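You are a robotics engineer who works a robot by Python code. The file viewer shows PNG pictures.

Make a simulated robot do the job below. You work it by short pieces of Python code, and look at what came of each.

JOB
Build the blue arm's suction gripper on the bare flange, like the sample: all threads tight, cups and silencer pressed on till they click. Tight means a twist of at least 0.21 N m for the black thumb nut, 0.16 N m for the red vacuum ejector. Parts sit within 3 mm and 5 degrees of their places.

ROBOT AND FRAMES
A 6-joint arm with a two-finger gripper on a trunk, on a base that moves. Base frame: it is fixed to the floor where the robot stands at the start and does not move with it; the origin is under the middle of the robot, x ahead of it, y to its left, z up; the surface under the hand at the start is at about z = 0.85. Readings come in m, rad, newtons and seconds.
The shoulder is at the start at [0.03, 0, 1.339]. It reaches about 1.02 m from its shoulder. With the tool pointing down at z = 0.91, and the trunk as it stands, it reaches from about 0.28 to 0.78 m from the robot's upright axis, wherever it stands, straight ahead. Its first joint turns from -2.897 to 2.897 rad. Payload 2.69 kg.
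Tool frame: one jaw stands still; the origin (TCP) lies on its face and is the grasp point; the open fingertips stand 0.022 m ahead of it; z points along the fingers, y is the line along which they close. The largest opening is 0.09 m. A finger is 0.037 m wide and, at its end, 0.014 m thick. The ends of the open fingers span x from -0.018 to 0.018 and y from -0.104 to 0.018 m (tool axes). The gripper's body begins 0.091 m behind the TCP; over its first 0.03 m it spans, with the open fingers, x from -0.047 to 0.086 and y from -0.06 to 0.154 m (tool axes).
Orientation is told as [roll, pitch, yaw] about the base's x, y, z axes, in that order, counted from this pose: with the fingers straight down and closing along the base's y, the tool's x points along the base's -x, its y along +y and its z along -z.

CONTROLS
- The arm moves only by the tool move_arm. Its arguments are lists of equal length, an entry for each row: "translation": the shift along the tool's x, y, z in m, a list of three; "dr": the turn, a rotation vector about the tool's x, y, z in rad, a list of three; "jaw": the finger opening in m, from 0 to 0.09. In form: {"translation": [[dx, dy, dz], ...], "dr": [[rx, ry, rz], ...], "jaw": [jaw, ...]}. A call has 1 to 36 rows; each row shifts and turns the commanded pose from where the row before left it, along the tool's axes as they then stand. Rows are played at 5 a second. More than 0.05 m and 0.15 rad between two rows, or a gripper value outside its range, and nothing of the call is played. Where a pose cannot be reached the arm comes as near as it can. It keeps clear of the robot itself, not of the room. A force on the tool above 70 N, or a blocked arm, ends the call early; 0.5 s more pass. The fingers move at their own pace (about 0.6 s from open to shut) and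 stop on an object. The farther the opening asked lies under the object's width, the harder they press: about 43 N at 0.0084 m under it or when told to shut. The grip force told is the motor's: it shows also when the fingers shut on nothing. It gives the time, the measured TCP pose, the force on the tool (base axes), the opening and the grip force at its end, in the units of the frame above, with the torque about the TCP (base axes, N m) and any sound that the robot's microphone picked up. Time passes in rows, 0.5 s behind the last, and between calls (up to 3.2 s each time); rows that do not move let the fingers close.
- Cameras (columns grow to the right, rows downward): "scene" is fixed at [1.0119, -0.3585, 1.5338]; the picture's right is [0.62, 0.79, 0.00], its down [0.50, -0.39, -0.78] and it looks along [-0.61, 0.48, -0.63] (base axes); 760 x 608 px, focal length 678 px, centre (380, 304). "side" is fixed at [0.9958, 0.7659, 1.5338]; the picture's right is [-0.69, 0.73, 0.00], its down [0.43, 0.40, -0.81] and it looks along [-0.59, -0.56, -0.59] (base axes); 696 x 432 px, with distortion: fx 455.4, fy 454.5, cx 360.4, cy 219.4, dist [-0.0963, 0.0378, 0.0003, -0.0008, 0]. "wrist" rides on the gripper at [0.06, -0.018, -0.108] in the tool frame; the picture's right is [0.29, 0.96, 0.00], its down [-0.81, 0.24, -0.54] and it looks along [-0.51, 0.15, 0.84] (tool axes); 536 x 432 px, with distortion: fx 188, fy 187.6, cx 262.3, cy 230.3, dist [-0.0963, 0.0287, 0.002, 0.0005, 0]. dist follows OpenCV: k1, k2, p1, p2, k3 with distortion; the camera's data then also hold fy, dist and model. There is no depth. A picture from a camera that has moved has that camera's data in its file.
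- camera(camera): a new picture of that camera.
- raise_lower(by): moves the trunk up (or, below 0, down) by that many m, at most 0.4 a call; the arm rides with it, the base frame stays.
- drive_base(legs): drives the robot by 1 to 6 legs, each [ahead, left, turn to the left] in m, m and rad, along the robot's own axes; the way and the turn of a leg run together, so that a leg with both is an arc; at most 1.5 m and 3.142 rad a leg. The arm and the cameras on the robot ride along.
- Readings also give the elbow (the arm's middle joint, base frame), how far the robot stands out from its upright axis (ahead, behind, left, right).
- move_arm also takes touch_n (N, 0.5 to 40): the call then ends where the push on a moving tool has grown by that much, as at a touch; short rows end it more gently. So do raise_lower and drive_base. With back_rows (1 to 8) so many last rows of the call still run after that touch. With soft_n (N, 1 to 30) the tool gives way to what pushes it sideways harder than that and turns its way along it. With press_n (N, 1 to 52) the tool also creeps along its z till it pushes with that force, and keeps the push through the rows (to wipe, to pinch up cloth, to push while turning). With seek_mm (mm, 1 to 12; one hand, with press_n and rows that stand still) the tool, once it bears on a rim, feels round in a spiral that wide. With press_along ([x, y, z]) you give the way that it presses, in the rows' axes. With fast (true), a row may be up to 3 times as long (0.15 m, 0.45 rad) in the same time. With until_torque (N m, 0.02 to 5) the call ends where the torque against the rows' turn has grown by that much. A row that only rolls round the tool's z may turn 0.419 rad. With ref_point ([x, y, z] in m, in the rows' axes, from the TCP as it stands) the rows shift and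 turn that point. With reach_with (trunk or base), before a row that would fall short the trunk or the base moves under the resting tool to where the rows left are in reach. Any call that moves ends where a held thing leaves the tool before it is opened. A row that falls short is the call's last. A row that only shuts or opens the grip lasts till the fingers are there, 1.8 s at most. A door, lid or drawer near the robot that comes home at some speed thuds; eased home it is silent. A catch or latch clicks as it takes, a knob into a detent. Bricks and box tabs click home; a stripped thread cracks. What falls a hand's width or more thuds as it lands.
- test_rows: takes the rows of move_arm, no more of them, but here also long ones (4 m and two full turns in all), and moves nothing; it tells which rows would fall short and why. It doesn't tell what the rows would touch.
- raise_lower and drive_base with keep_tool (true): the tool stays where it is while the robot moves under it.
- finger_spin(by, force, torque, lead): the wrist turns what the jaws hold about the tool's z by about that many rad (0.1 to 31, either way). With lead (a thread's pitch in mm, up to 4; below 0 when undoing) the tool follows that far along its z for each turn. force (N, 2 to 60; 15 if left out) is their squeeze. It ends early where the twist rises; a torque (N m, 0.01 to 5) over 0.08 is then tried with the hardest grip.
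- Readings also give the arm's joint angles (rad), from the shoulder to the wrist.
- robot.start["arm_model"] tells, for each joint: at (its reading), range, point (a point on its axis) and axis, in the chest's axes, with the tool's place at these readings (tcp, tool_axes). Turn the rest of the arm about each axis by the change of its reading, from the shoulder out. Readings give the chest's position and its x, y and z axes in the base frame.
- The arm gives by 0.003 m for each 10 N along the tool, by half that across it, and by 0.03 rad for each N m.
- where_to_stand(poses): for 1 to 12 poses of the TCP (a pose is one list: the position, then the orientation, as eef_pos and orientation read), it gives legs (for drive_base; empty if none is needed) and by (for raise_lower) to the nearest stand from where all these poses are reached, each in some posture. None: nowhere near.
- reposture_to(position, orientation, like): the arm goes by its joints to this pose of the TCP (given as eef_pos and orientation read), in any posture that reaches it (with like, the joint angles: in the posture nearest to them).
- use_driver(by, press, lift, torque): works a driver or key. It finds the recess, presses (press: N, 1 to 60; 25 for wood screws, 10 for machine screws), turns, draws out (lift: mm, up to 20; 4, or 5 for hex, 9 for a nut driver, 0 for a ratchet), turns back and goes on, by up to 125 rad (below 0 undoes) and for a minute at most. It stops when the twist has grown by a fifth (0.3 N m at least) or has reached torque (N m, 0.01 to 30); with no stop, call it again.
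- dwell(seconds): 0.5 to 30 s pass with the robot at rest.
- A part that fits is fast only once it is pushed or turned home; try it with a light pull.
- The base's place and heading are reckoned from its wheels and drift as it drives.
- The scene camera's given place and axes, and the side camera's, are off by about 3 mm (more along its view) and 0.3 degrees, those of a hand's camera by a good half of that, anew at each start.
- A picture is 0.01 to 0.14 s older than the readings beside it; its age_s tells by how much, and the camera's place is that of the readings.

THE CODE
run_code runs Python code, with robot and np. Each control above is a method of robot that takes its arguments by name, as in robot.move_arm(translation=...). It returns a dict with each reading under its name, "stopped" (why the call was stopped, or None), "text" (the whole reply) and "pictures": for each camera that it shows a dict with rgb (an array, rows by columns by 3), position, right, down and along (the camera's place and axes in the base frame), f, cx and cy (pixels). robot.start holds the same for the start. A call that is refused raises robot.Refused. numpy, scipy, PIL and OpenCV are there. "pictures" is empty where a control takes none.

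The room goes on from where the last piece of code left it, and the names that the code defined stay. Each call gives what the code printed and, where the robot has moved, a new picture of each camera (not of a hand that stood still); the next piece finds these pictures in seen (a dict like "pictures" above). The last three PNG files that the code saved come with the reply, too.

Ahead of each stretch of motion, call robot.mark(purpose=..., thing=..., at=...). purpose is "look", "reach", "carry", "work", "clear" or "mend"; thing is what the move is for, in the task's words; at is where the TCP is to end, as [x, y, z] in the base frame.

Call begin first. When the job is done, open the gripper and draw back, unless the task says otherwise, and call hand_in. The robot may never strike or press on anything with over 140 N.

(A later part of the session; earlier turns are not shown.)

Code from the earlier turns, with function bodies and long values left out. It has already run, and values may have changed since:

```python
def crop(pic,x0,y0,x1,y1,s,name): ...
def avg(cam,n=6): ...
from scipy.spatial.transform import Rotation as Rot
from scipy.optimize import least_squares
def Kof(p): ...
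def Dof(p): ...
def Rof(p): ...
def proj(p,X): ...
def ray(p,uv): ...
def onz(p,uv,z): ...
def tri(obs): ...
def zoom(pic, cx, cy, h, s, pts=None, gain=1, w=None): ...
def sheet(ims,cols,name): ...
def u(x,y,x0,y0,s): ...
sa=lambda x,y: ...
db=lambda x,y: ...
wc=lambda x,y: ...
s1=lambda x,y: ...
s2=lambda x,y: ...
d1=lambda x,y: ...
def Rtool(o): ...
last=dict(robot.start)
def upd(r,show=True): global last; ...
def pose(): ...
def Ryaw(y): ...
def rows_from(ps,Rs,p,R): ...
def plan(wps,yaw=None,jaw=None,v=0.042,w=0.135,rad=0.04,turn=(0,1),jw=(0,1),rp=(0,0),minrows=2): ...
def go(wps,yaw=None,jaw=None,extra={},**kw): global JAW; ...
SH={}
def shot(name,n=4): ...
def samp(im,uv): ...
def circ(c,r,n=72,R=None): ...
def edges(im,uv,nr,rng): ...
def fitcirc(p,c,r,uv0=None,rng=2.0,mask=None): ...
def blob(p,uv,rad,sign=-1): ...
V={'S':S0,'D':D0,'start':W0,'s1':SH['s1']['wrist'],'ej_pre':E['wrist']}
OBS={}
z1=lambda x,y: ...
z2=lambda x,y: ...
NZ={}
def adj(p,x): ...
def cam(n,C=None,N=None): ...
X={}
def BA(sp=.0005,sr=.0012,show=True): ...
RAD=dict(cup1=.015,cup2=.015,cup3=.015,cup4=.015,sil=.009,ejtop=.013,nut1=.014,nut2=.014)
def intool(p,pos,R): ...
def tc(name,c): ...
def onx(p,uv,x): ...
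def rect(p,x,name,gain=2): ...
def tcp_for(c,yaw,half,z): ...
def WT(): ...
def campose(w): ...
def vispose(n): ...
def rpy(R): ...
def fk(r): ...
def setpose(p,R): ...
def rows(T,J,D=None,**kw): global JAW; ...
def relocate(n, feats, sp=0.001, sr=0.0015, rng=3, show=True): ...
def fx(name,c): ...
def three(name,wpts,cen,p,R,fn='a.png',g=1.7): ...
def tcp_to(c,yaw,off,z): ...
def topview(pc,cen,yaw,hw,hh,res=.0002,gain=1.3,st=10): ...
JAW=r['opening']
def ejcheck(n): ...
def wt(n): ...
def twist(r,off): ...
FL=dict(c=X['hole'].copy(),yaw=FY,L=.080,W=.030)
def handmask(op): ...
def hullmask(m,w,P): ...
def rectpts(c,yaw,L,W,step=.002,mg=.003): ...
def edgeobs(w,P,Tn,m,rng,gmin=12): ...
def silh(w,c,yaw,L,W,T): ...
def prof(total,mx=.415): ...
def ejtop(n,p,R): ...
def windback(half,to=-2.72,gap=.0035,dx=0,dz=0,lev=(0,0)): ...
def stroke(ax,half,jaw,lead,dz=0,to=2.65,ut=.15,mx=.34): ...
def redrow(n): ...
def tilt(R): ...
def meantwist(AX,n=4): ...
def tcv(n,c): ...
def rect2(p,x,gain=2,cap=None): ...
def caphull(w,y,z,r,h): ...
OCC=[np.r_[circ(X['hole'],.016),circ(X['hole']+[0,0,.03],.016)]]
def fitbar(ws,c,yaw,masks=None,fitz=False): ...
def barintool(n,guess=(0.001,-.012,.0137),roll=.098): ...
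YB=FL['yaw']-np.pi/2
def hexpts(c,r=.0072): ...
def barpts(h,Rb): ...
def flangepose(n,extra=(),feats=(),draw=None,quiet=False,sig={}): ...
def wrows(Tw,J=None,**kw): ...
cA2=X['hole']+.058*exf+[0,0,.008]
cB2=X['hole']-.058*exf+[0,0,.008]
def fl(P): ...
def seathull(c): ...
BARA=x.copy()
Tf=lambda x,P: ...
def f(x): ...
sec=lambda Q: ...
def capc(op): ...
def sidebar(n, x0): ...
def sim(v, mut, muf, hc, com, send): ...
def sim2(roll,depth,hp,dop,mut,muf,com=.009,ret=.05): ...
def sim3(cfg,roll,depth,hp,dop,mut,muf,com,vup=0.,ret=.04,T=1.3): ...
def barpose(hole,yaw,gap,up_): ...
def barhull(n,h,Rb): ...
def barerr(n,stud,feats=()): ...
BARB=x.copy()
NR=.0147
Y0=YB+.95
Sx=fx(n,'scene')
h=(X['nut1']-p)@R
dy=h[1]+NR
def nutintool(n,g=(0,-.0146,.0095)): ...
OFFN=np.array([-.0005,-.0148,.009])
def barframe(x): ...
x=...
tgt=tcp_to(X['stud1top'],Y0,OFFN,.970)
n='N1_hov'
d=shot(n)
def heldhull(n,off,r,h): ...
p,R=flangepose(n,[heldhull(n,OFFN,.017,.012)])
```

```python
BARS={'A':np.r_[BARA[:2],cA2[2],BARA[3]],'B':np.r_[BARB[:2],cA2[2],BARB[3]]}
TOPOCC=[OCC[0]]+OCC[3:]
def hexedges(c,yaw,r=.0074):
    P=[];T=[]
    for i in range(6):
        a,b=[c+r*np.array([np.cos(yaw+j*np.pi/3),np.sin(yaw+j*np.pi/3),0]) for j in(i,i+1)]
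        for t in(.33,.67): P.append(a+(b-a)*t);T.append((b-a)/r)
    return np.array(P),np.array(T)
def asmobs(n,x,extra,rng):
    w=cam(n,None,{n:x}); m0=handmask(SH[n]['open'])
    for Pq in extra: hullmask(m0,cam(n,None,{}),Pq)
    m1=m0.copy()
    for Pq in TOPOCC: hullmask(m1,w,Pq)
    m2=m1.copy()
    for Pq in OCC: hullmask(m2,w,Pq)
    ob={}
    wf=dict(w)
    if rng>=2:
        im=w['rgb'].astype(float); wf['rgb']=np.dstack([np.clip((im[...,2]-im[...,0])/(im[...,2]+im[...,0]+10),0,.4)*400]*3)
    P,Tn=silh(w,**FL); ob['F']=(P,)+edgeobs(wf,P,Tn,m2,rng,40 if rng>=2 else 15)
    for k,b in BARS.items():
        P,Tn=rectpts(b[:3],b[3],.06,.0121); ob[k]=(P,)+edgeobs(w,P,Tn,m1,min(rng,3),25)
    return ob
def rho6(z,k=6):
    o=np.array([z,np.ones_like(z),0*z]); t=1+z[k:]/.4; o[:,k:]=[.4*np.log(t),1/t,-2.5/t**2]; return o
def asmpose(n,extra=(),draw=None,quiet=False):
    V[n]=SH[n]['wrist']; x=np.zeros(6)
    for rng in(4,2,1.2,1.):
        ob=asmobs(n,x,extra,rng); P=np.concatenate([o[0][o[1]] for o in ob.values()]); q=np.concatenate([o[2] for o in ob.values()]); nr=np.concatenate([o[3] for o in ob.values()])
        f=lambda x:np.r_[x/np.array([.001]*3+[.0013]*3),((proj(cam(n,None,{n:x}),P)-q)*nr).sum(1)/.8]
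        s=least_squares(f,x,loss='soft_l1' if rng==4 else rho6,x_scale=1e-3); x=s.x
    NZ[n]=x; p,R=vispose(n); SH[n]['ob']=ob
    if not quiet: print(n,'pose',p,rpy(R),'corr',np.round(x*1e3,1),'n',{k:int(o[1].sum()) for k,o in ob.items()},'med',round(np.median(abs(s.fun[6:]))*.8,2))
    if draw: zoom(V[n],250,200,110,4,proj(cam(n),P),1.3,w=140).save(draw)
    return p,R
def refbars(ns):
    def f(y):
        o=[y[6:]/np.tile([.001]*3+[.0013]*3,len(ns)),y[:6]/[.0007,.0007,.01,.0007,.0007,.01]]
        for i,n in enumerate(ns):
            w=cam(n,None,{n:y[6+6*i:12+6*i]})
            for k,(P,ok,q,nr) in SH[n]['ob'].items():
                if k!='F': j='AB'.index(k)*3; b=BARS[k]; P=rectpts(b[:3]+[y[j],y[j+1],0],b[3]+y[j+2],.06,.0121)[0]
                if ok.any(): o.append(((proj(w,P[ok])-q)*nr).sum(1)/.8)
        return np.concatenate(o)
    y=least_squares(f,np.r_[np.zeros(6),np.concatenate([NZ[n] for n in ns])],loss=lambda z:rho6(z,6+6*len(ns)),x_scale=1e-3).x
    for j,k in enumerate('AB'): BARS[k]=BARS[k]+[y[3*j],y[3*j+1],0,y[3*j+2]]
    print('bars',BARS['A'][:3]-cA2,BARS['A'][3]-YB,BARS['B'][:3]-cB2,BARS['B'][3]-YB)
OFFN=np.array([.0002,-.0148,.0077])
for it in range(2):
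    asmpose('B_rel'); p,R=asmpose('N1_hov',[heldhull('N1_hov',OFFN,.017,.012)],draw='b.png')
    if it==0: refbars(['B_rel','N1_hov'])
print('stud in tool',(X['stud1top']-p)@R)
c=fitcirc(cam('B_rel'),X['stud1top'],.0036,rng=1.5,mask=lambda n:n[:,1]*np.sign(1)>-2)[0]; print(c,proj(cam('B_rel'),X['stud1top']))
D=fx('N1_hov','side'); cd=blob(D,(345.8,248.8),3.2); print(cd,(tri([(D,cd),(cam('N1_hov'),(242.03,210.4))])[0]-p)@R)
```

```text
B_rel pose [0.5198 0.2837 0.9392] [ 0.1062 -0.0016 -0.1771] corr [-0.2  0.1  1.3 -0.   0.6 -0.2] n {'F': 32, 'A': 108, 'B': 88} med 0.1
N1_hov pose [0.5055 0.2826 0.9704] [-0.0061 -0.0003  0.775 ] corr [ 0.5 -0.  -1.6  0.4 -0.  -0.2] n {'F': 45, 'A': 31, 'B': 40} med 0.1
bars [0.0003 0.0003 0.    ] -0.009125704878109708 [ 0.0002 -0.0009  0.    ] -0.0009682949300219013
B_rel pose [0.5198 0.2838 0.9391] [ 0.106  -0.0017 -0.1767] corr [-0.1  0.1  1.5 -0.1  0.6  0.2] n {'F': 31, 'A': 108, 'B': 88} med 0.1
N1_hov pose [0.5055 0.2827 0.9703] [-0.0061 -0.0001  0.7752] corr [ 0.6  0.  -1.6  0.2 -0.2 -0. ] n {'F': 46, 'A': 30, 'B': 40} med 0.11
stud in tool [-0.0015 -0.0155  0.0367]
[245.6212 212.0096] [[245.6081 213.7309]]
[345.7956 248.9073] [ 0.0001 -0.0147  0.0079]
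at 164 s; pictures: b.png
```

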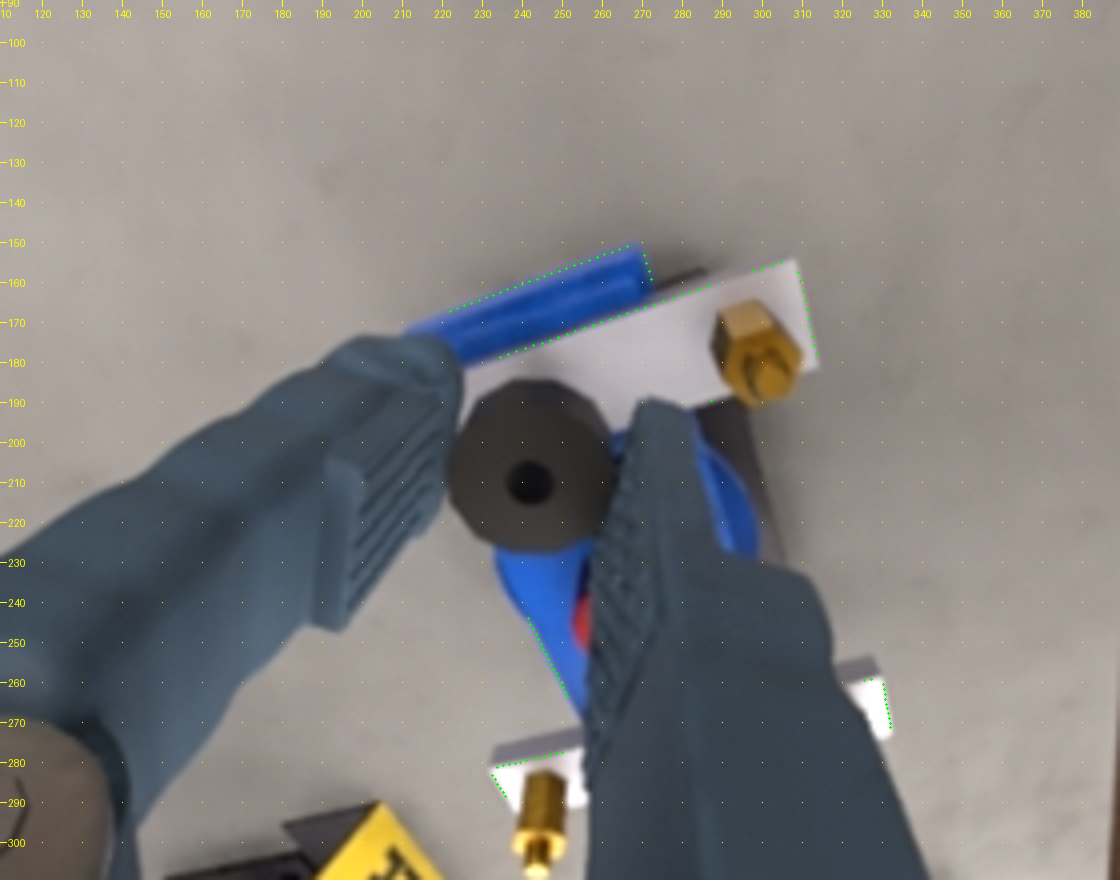

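```python
ST1=X['stud1top']+[0,-.0003,0]; ST2=X['stud2top'].copy()
def nuterr(n,st,off,r=.017,h=.012):
    shot(n); p,R=asmpose(n,[heldhull(n,off,r,h)]); s=(st-p)@R; print('target in tool',s,'err',np.round((s-off)[:2]*1e3,1),'tilt',tilt(R))
    three(n,np.r_[circ(p+R@off,r-.002,12),[st]],st+[0,0,.01],p,R,g=1.7); return s-off,p,R
e=(ST1-p)@R-OFFN
robot.mark(purpose='carry',thing='first black thumb nut',at=tcp_to(ST1,Y0,OFFN,.957).tolist())
rows([[e[0]*.6,e[1]*.6,.004],[e[0]*.4,e[1]*.4,.004]],JAW,[[-.002,0,0]]*2,ref_point=[0,-.0148,.026])
e,p,R=nuterr('N1_h2',ST1,OFFN)
if np.hypot(*e[:2])<.0015:
    rows([[e[0]*.8,e[1]*.8,.0005]]+[[0,0,.001]]*10,JAW,touch_n=4)
    e,p,R=nuterr('N1_h3',ST1,OFFN)
```

```text
time: 164.5 | eef_pos: [0.5071, 0.2808, 0.9622] | orientation: [0.006, -0.012, 0.775] | wrist_force: [-1.1, -0.9, -0.5] | wrist_torque: [-0.01, 0.01, -0.01] | opening: 0.0289 | grasp_force: 25.1 | joint angles: [-0.222, 0.592, 0.0, 2.016, 0.019, 0.527, -0.572] | joints allow a turn about the tool's z of: [3.491, -2.443]
N1_h2 cam in tool [ 0.058  -0.0184 -0.1084] [-0.51    0.1547  0.8461]
N1_h2 pose [0.5081 0.2817 0.9619] [ 0.0052 -0.0072  0.7753] corr [ 0.  -0.1  0.5  0.   0.2 -0.3] n {'F': 47, 'A': 26, 'B': 35} med 0.1
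target in tool [ 0.0002 -0.0135  0.0281] err [-0.   1.3] tilt [ 0.0088 -0.0015]
time: 167.6 | eef_pos: [0.506, 0.2837, 0.9512] | orientation: [0.007, -0.009, 0.774] | wrist_force: [-2.7, -0.2, 0.1] | wrist_torque: [0.0, 0.05, -0.02] | opening: 0.0289 | grasp_force: 25.7 | joint angles: [-0.225, 0.614, 0.0, 2.016, 0.021, 0.506, -0.569] | joints allow a turn about the tool's z of: [3.491, -2.443] | stopped in row 11: the force on the tool changed by as much as was asked; the commanded pose now lies on the row's line, as far along as the tool got
N1_h3 cam in tool [ 0.0576 -0.0203 -0.1084] [-0.5135  0.154   0.8441]
N1_h3 pose [0.5073 0.2831 0.9512] [ 0.0053 -0.0081  0.7753] corr [ 1.1 -1.2 -0.5 -0.2 -0.3  0. ] n {'F': 53, 'A': 27, 'B': 28} med 0.1
target in tool [ 0.0004 -0.015   0.0175] err [ 0.2 -0.2] tilt [ 0.0095 -0.0021]
at 168 s; pictures: scene, wrist, side, a.png
```

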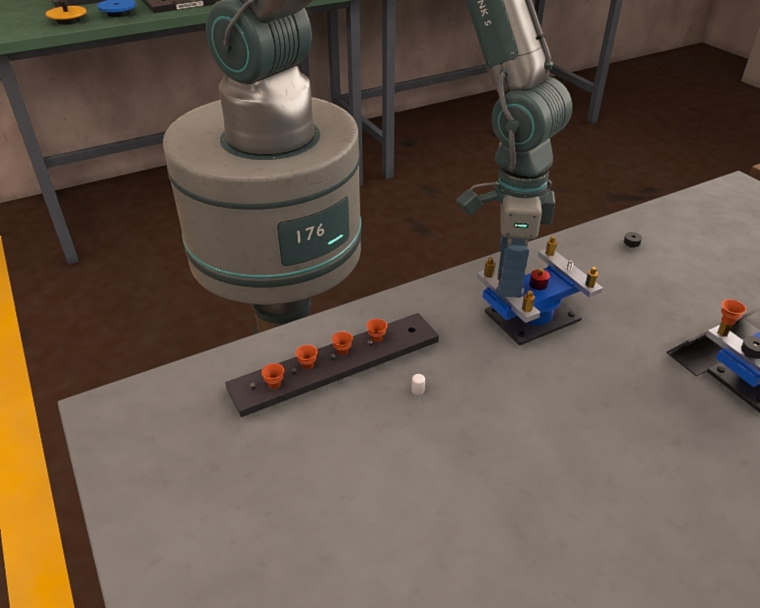

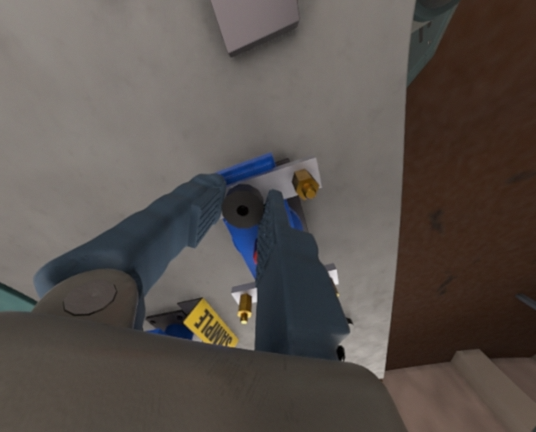

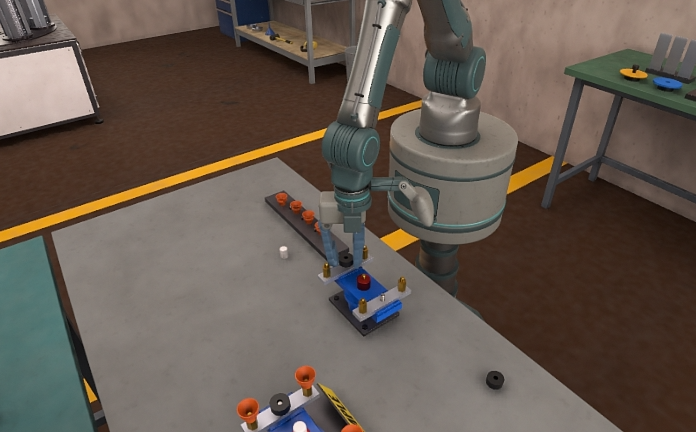

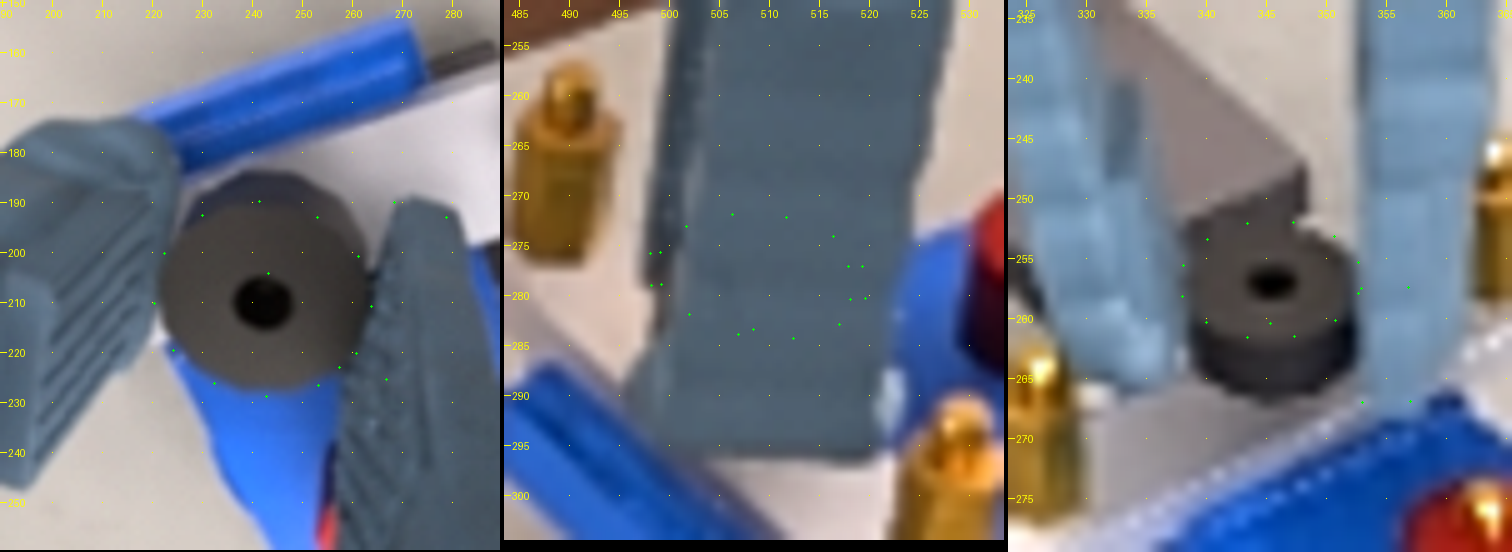

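```python
HN=.0148; GAP=.0025; NOPEN=.036; NRUN=.0277
def arc(states,jaws,**kw):
    # states: (turn, gap, sink, x) relative to the screw's axis; the first is where the hand stands
    Rs=[Rot.from_euler('z',s[0]).as_matrix() for s in states]; ps=[Q@np.array([s[3] if len(s)>3 else 0,HN+s[1],s[2]]) for s,Q in zip(states,Rs)]
    T,D=rows_from(ps[1:],Rs[1:],ps[0],Rs[0])
    global JAW
    r=upd(robot.move_arm(translation=T,dr=D,jaw=[float(j) for j in jaws],**kw),False); JAW=jaws[-1]
    print('  t',r['time'],'yaw',r['orientation'][2],'z',r['eef_pos'][2],'open',r['opening'],r['grasp_force'],r['stopped'] or '',[l for l in r['text'].split('\n') if 'sound' in l or 'heard' in l or 'crack' in l or 'click' in l or 'thud' in l],end=''); twist(r,[0,-HN,0]); return r
def nutback():
    a=Y0-last['orientation'][2]; k=max(int(np.ceil((a-.1)/.43+.4)),1); w=np.ones(k); w[-1]=.6; c=.1+np.cumsum(w)/w.sum()*(a-.1)
    return arc([(0,0,0),(0,0,0),(-.1,GAP,0)]+[(-x,GAP,0) for x in c],[NOPEN]*(k+2),fast=True)
def nutlook(n,st):
    shot(n,3); p,R=asmpose(n,[np.r_[circ(st+[0,0,NH-.014],.017),circ(st+[0,0,NH-.026],.017)]],quiet=True); w=cam(n)
    c=fitcirc(w,st+[0,0,NH-.0141],.0041,rng=2.5)[0]; c2,r2,_=fitcirc(w,st+[0,0,NH-.0141],.01466,uv0=c,rng=1.2,mask=lambda n:abs(n[:,1])>.3)
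    zs=np.arange(.012,.03,.0001); uv=proj(w,st+np.outer(zs-.0141,[0,0,1])); k=np.linalg.norm(uv-c2,axis=1).argmin()
    D=fx(n,'side'); cd=fitcirc(D,st+[0,0,NH-.0141],.0041,rng=1.2)[0]; uvd=proj(D,st+np.outer(zs-.0141,[0,0,1])); kd=np.linalg.norm(uvd-cd,axis=1).argmin()
    ax=(st+[0,0,zs[k]-.0141]-p)@R; print('  nut top over bar',round(zs[k],4),'side',round(zs[kd],4),'in tool',ax,'tip over bar',round(p[2]-.0243-cA2[2],4),'tilt',tilt(R)); return zs[k],ax,p,R
def nutstroke(ax,dz,lead,ut=.16):
    c=np.cumsum([.2,.375,.375,.375,.375,.2])
    return arc([(0,-ax[1]-HN,-dz,-ax[0]*.5),(0,0,0),(0,0,0)]+[(x,0,lead*x/6.283) for x in c],[NOPEN]+[NRUN]*7,fast=True,until_torque=ut)
import io,contextlib
_shot=shot
def shot(name,n=4):
    with contextlib.redirect_stdout(io.StringIO()): return _shot(name,n)
robot.mark(purpose='work',thing='first black thumb nut',at=tcp_to(ST1,Y0-1.9,OFFN,.950).tolist())
arc([(i*.146,0,0) for i in range(14)],[.027]*13,press_n=3,until_torque=.2)
NH=.0235
for i in range(3):
    nutback(); NH,ax,p,R=nutlook(f'N1_b{i}',ST1)
    r=nutstroke(ax,float(np.clip((ax[2]-.0085)*.6,-.001,.001)),.00125); NH-=.0004
    if r['stopped']: break
three(f'N1_b{i}',circ(p+R@ax,NR,12),ST1+[0,0,.005],p,R)
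```

```text
t 170.8 yaw -1.124 z 0.95 open 0.0294 10.5  []   F tool [-0.2 -3.2 -3.7] twist about axis 0.037
  t 174.0 yaw 0.791 z 0.9491 open 0.036 0.1  []   F tool [ 0.8 -1.1  0.1] twist about axis 0.022
  nut top over bar 0.0238 side 0.0228 in tool [ 0.0002 -0.0167  0.0064] tip over bar 0.0059 tilt [ 0.0061 -0.0085]
  t 176.4 yaw -1.12 z 0.9491 open 0.0289 4.9  []   F tool [ 0.6 -3.1  0.3] twist about axis 0.009
  t 178.7 yaw 0.791 z 0.949 open 0.0355 0.0  []   F tool [-0.1 -0.1  0.3] twist about axis 0.028
  nut top over bar 0.0236 side 0.0225 in tool [ 0.0008 -0.0169  0.007 ] tip over bar 0.0063 tilt [ 0.0062 -0.0053]
  t 180.8 yaw -1.12 z 0.9503 open 0.0291 6.8  []   F tool [-0.6  0.7  0.5] twist about axis -0.058
  t 182.9 yaw 0.786 z 0.951 open 0.0364 0.0  []   F tool [-0.2  0.3 -0.9] twist about axis -0.022
  nut top over bar 0.023 side 0.0219 in tool [-0.0003 -0.0181  0.0091] tip over bar 0.0079 tilt [ 0.0093 -0.0021]
  t 185.1 yaw -1.123 z 0.9507 open 0.0286 6.0  []   F tool [ 2.5  0.2 -3.4] twist about axis -0.024
at 185 s; pictures: scene, wrist, side, a.png
```

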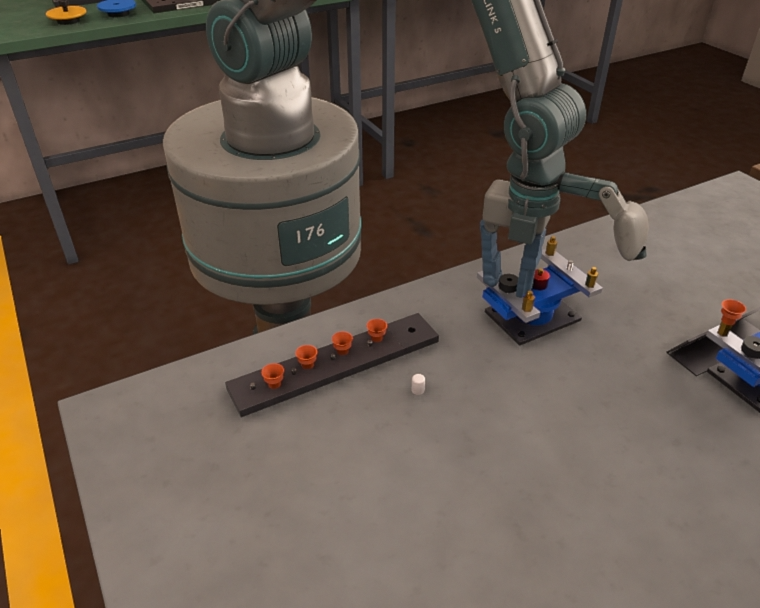

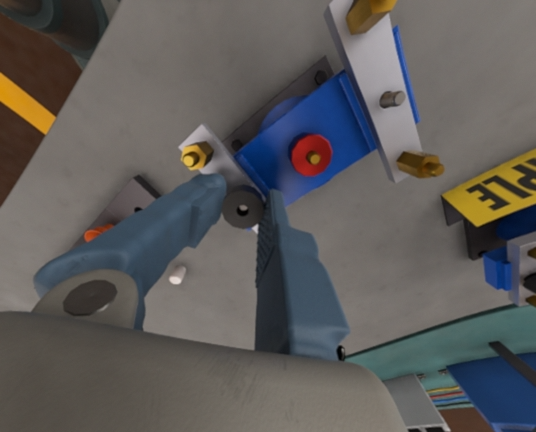

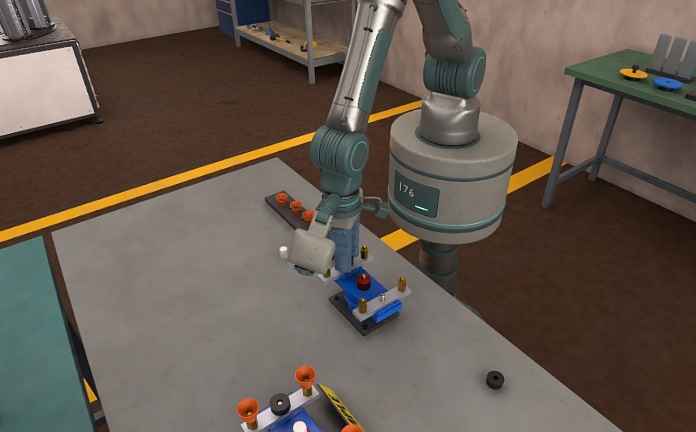

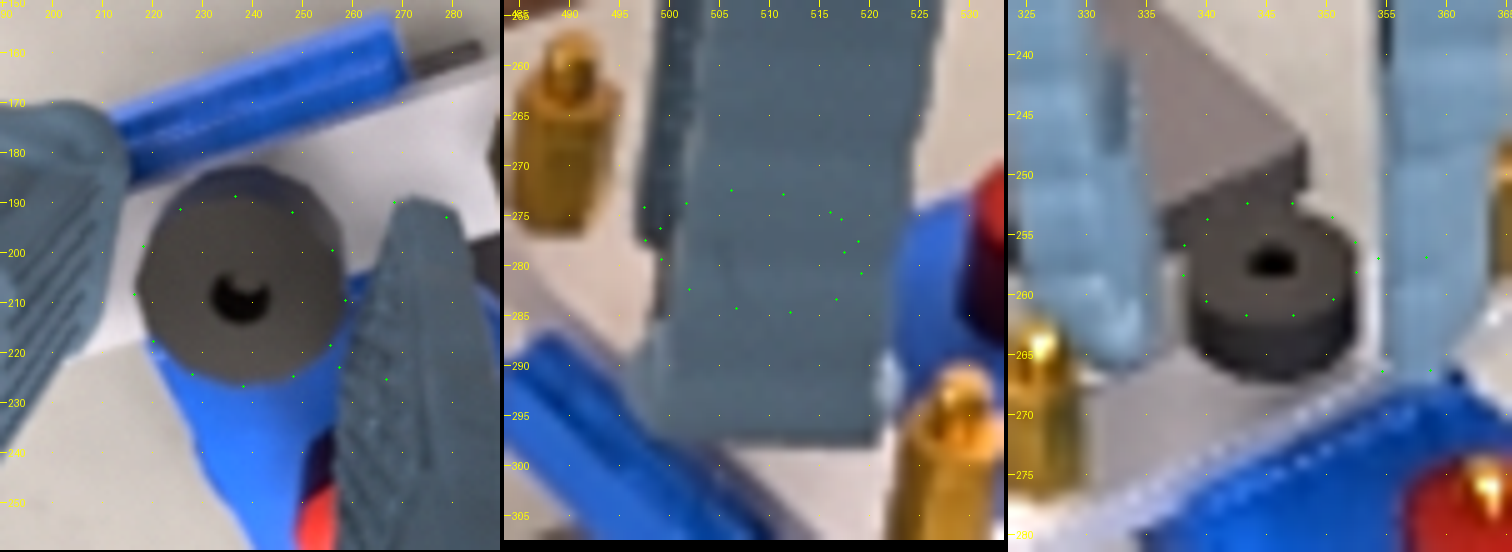

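```python
NRUN=.0272
robot.mark(purpose='work',thing='first black thumb nut',at=tcp_to(ST1,Y0-1.,OFFN,.946).tolist())
for i in range(3,16):
    r=nutback()
    if r['stopped']: break
    NH,ax,p,R=nutlook('N1_b',ST1)
    if abs(ax[0])>.003 or abs(ax[1]+HN+GAP)>.003: print('off'); break
    r=nutstroke(ax,float(np.clip((ax[2]-.0085)*.4,-.001,.0006)),.00125); NH-=.0004
    if r['stopped'] or r['grasp_force']<3: break
three('N1_b',circ(p+R@ax,NR,12),ST1+[0,0,.005],p,R)
```

```text
t 187.1 yaw 0.794 z 0.9501 open 0.0356 0.1  []   F tool [-0.1  0.3  0. ] twist about axis 0.048
  nut top over bar 0.0243 side 0.0216 in tool [ 0.0021 -0.0159  0.0054] tip over bar 0.0055 tilt [ 0.0066 -0.0071]
  t 189.2 yaw -1.122 z 0.9512 open 0.0292 6.1  []   F tool [ 2.1  2.9 -0.4] twist about axis -0.01
  t 191.7 yaw 0.798 z 0.9516 open 0.0366 0.0  []   F tool [-1.1  1.   0.5] twist about axis -0.036
  nut top over bar 0.0227 side 0.0213 in tool [-0.0009 -0.0194  0.0087] tip over bar 0.0071 tilt [ 0.0043 -0.0056]
  t 193.8 yaw -1.112 z 0.9499 open 0.0286 5.8  []   F tool [ 3.2 -2.  -2.6] twist about axis 0.018
  t 196.7 yaw 0.79 z 0.951 open 0.0357 0.1  []   F tool [-0.2 -0.2 -0.1] twist about axis 0.007
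  nut top over bar 0.0229 side 0.0208 in tool [ 0.0003 -0.0164  0.0067] tip over bar 0.0053 tilt [ 0.0063 -0.0064]
  t 199.1 yaw -1.118 z 0.9504 open 0.0292 7.0  []   F tool [ 2.7  0.5 -2.2] twist about axis 0.039
  t 201.1 yaw 0.787 z 0.9493 open 0.0362 0.0  []   F tool [-0.1 -0.5  0.1] twist about axis 0.019
  nut top over bar 0.0215 side 0.0206 in tool [-0.0011 -0.0188  0.0093] tip over bar 0.0064 tilt [ 0.006 -0.008]
  t 203.3 yaw -1.122 z 0.9494 open 0.0287 5.7  []   F tool [ 1.2 -3.9  0.2] twist about axis 0.008
  t 205.3 yaw 0.785 z 0.9499 open 0.0357 0.1  []   F tool [0.2 0.4 0.3] twist about axis 0.013
  nut top over bar 0.0213 side 0.0202 in tool [ 0.0008 -0.0165  0.0096] tip over bar 0.0067 tilt [ 0.0083 -0.0046]
  t 207.5 yaw -1.129 z 0.9486 open 0.0285 9.9  []   F tool [ 2.1  1.9 -2.9] twist about axis 0.011
  t 210.1 yaw 0.797 z 0.9476 open 0.0359 0.0  []   F tool [-0.1  0.1  0. ] twist about axis 0.009
  nut top over bar 0.0208 side 0.02 in tool [-0.0008 -0.0179  0.0076] tip over bar 0.0041 tilt [ 0.009  -0.0056]
  t 212.6 yaw -1.117 z 0.9477 open 0.0286 7.4  []   F tool [-0.6 -4.3 -2. ] twist about axis 0.06
  t 214.6 yaw 0.794 z 0.9484 open 0.0356 0.0  []   F tool [ 0.6 -0.3 -0.6] twist about axis -0.002
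  nut top over bar 0.0137 side 0.0195 in tool [ 0.001  -0.0162  0.016 ] tip over bar 0.0055 tilt [ 0.0098 -0.006 ]
  t 216.8 yaw -1.109 z 0.9478 open 0.029 9.5  []   F tool [-1.   0.5  1. ] twist about axis -0.025
  t 219.1 yaw 0.783 z 0.9471 open 0.0361 0.1  []   F tool [ 0.2  0.5 -0.7] twist about axis 0.013
  nut top over bar 0.0197 side 0.012 in tool [-0.0007 -0.0179  0.0074] tip over bar 0.0028 tilt [ 0.0086 -0.0074]
  t 221.4 yaw -1.132 z 0.9462 open 0.0282 6.6  []   F tool [ 2.7 -1.6 -1.3] twist about axis -0.001
  t 223.4 yaw 0.797 z 0.9464 open 0.0356 0.1  []   F tool [-1.  -0.1  0.8] twist about axis -0.046
  nut top over bar 0.0204 side 0.0188 in tool [ 0.0002 -0.0171  0.0071] tip over bar 0.0032 tilt [ 0.0062 -0.0094]
  t 225.6 yaw -1.116 z 0.9488 open 0.0292 6.8  []   F tool [-2.6  0.1  0.3] twist about axis 0.022
  t 227.7 yaw 0.792 z 0.9471 open 0.0362 0.0  []   F tool [-0.1 -0.7 -0.3] twist about axis 0.018
  nut top over bar 0.0195 side 0.0188 in tool [-0.0003 -0.0176  0.0099] tip over bar 0.005 tilt [ 0.0028 -0.0042]
  t 230.0 yaw -1.118 z 0.9468 open 0.029 7.8  []   F tool [ 1.5 -1.3 -1.1] twist about axis -0.108
  t 232.4 yaw 0.787 z 0.9447 open 0.0361 0.0  []   F tool [-0.   0.1 -0.8] twist about axis -0.01
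  nut top over bar 0.0187 side 0.0189 in tool [ 0.0009 -0.0171  0.0086] tip over bar 0.0031 tilt [ 0.006  -0.0008]
  t 235.3 yaw -1.117 z 0.9467 open 0.029 8.5  []   F tool [ 2.1  2.3 -0.1] twist about axis 0.081
  t 237.4 yaw 0.785 z 0.9453 open 0.036 0.1  []   F tool [ 0.4 -0.1  0.5] twist about axis 0.006
  nut top over bar 0.0184 side 0.0189 in tool [-0.     -0.0181  0.0082] tip over bar 0.0024 tilt [ 0.0094 -0.003 ]
  t 239.8 yaw 0.207 z 0.9463 open 0.0294 9.0 stopped in row 6: the torque grew by the amount asked; the commanded pose is now the measured one []   F tool [-2.1  2.4  1. ] twist about axis -0.012
at 240 s; pictures: scene, wrist, side, a.png
```

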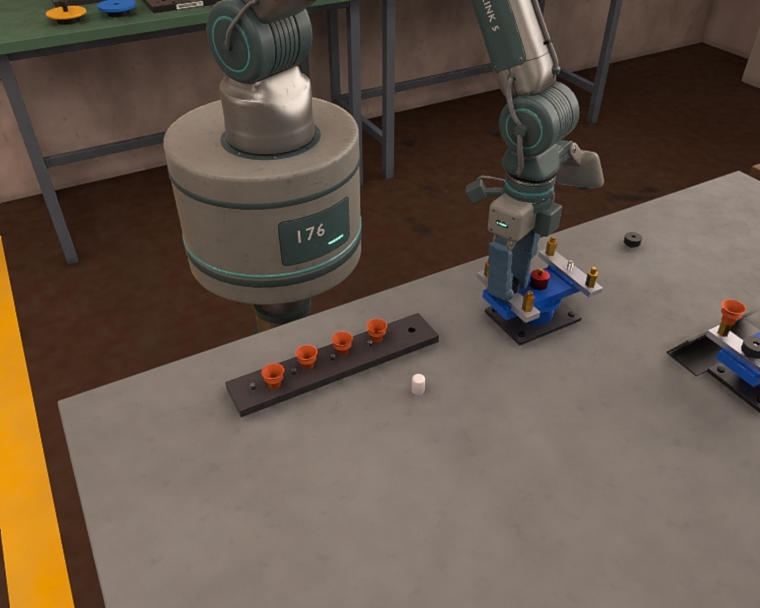

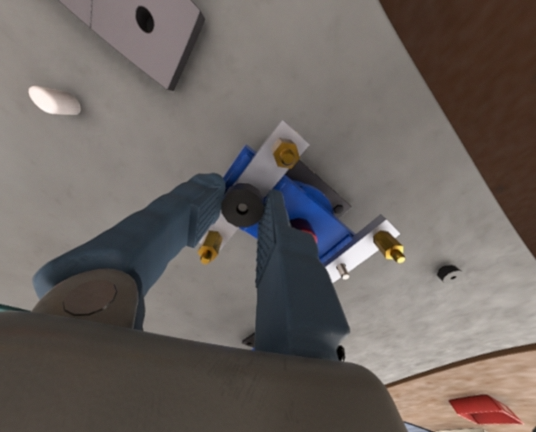

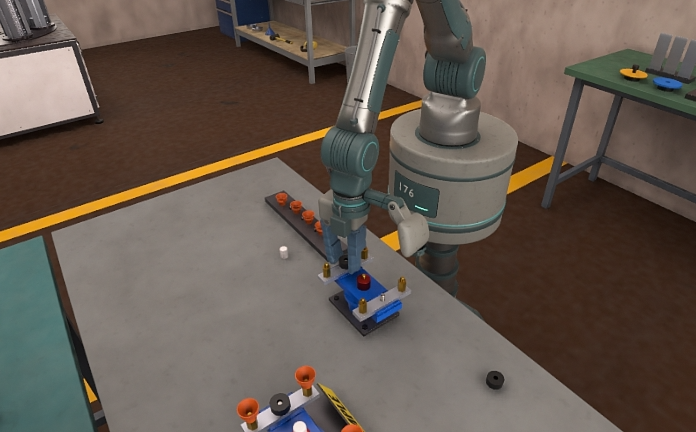

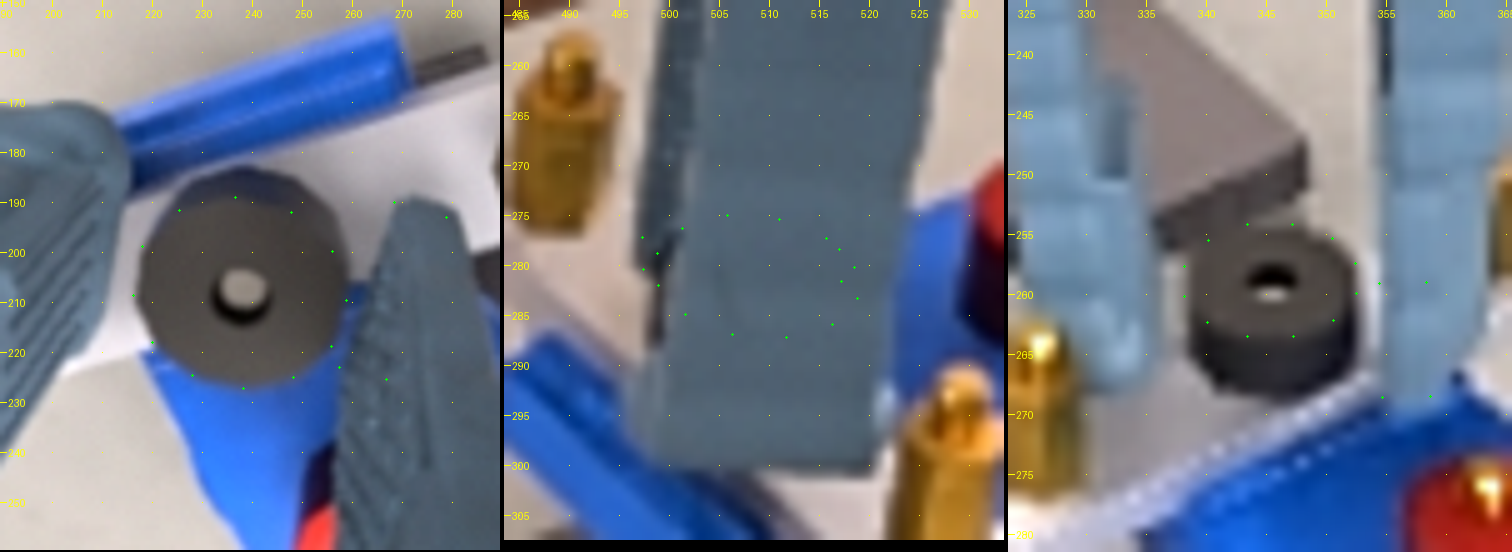

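```python
def tighten(goal,mx=7):
    t=0; ts=[]
    for i in range(mx):
        s=float(np.clip((goal+.02-t)/.9,.04,.14)); k=int(np.ceil(s/.035))
        st=[(0,0,0)]*(2 if i==0 else 1)+[(s*(j+1)/k,0,0) for j in range(k)]
        r=arc(st,[.020]*(len(st)-1),until_torque=float(max(goal+.12-t*.8,.15)))
        with contextlib.redirect_stdout(io.StringIO()): t=twist(r,[0,-HN,0])
        ts.append(t)
        if t>goal or r['stopped']: break
    return ts
robot.mark(purpose='work',thing='first black thumb nut',at=last['eef_pos'])
tighten(.29); print(last['text'])
```

```text
t 242.4 yaw 0.077 z 0.9467 open 0.0286 40.2  []   F tool [-4.9 -2.4 -0.1] twist about axis 0.297
time: 242.4
eef_pos: [0.5167, 0.2868, 0.9467]
orientation: [0.007, 0.002, 0.077]
wrist_force: [5.1, -2.0, 0.1]
wrist_torque: [0.13, -0.07, 0.37]
opening: 0.0286
grasp_force: 40.2
joint angles: [-0.23, 0.637, 0.0, 1.983, 0.014, 0.518, 0.138]
elbow: [0.2958, 0.2359, 1.491]
joints allow a turn about the tool's z of: [2.793, -3.142]
trunk travel left (down, up): [-0.258, 0.282]
robot x, y, heading: [-0.0013, 0.1742, -0.0]
stands out: [0.572, 0.27, 0.28, 0.27]
chest position: [0.0058, 0.1731, 1.1892]
chest axes: [[1.0, -0.0015, -0.0037], [0.0015, 1.0, -0.0004], [0.0037, 0.0004, 1.0]]
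at 242 s; pictures: scene, wrist, side
```

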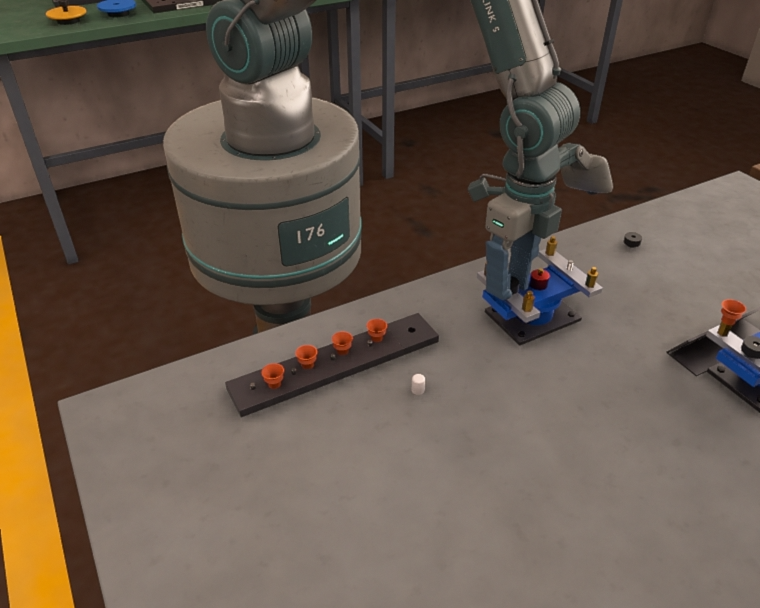

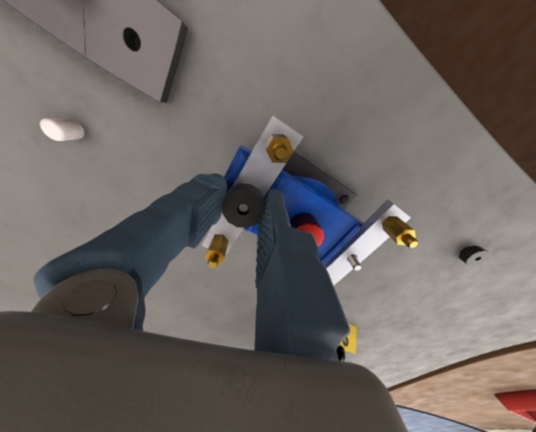

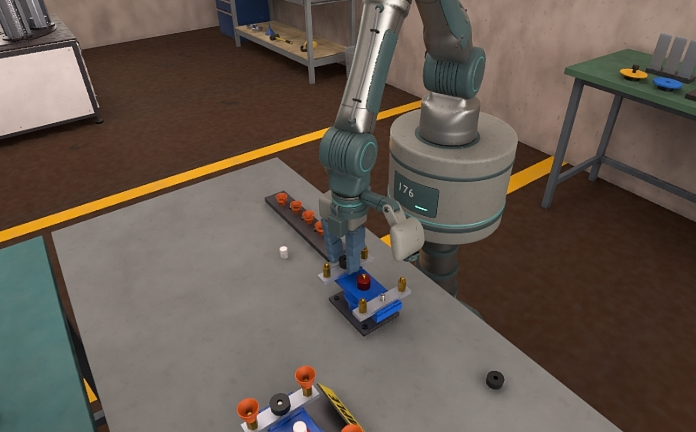

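```python
r=arc([(0,0,0),(.025,0,0),(.05,0,0)],[.020]*2,until_torque=.18)
meantwist([0,-HN,0],1)
n='N1_tight'; shot(n); p,R=asmpose(n,[heldhull(n,OFFN,.017,.012)]); print((ST1+[0,0,.004]-p)@R); nutintool(n)
```

```text
t 243.0 yaw 0.032 z 0.9461 open 0.0286 39.9  []   F tool [-4.1 -2.6  0.4] twist about axis 0.339
   F tool [-4.4 -1.9 -0.4] twist about axis 0.324
mean twist 0.3241977820609997
N1_tight pose [0.5177 0.2871 0.9463] [ 0.0052 -0.0023  0.0243] corr [-1.   0.9  1.1  0.2  0.4  0.4] n {'F': 30, 'A': 91, 'B': 51} med 0.11
[ 0.0005 -0.015   0.0085]
nut hole [242.8627 207.4402] 0.00308 [ 0.0017 -0.0148  0.0095] rim [242.578 209.077] 0.01476 0.26
at 243 s; pictures: scene, wrist, side
```

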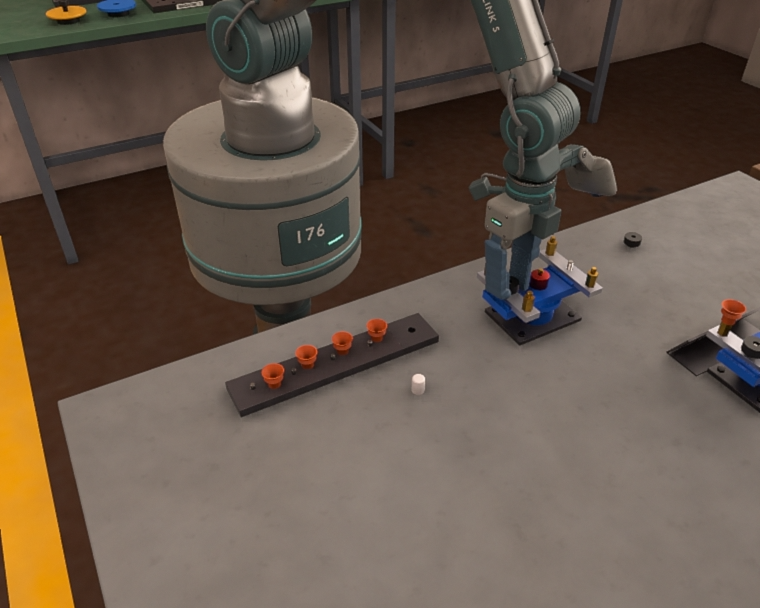

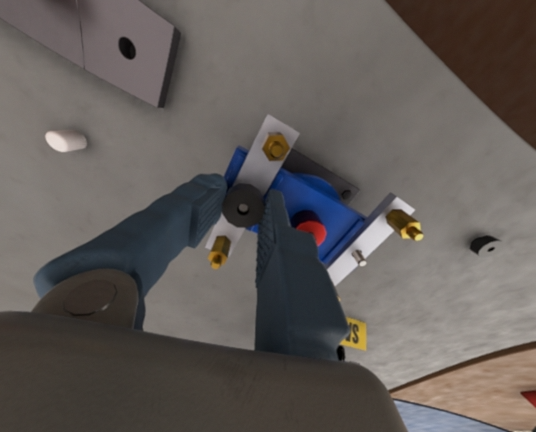

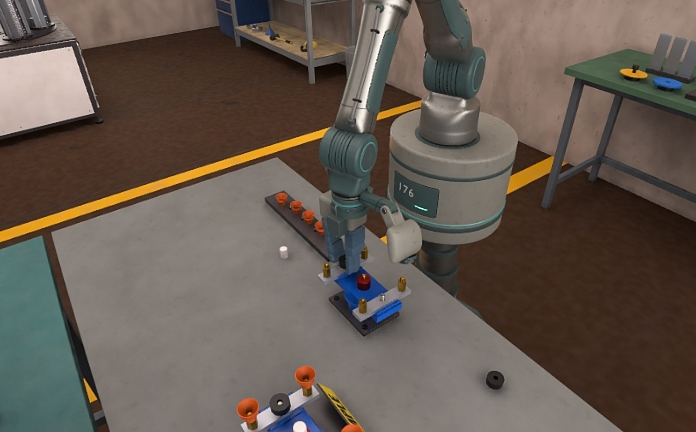

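```python
def nuthull(st): return np.r_[circ(st+[0,0,.004],.017),circ(st+[0,0,-.009],.017)]
OCC.append(nuthull(ST1)); TOPOCC.append(nuthull(ST1))
def release(p,R,jaw,thing,gap=.0025):
    f=np.array(last.get('mean force',last['wrist_force'])); q=p-f*[.0005,.0005,.0003]+R@[0,gap,0]
    robot.mark(purpose='clear',thing=thing,at=q.tolist())
    rows([[0,0,0],[0,gap,0]],jaw); setpose(q,R); return q
print(np.round(fitcirc(fx(n,'scene'),X['nut2'],.0148)[0]-OBS['nut2','S'][0],2))
q=release(p,R,.036,'first black thumb nut')
tgt=tcp_for(X['nut2'],Y0,NR+.003,.901)
robot.mark(purpose='reach',thing='second black thumb nut',at=tgt.tolist())
go([[q[0],q[1],1.008],[tgt[0],tgt[1],.99],tgt],yaw=Y0,turn=(.12,.9),rad=.04,v=.042)
n='N2_pre'; d=shot(n); V[n]=d['wrist']; p,R=relocate(n,['nut2'])
h=(X['nut2']-p)@R; print('nut in tool',h,tilt(R))
three(n,circ(X['nut2'],NR,12),X['nut2'],p,R,g=2)
```

```text
[0.01 0.01]
time: 245.5 | eef_pos: [0.5173, 0.2882, 0.9476] | orientation: [0.007, 0.0, 0.016] | wrist_force: [-0.3, 0.1, 0.1] | wrist_torque: [0.01, -0.05, -0.02] | opening: 0.0355 | grasp_force: 0.1 | joint angles: [-0.234, 0.637, 0.0, 1.981, 0.012, 0.518, 0.206] | joints allow a turn about the tool's z of: [2.793, -3.142]
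time: 248.6 | eef_pos: [0.4952, 0.6304, 0.8991] | orientation: [0.008, 0.006, 0.771] | wrist_force: [-0.7, -0.1, 0.8] | wrist_torque: [-0.01, -0.02, 0.01] | opening: 0.0355 | grasp_force: 0.0 | joint angles: [-0.778, 0.981, 0.0, 1.393, 0.009, 0.77, 0.0] | joints allow a turn about the tool's z of: [2.967, -2.967]
   rows 14 err mm [ 4.2221 -0.1791 -1.9   ]
   nut2 [245.6 193.5] [-0.55 -1.46] 4.01 0.09
N2_pre vis [0.4951 0.6305 0.899 ] [0.0058 0.0069 0.7709] corr [ 0.4  1.   0.2  0.3 -0.1  0. ] res [0.  0.1]
nut in tool [ 0.0025 -0.0149  0.0333] [-0.0006  0.009 ]
at 249 s; pictures: scene, wrist, side, a.png
```

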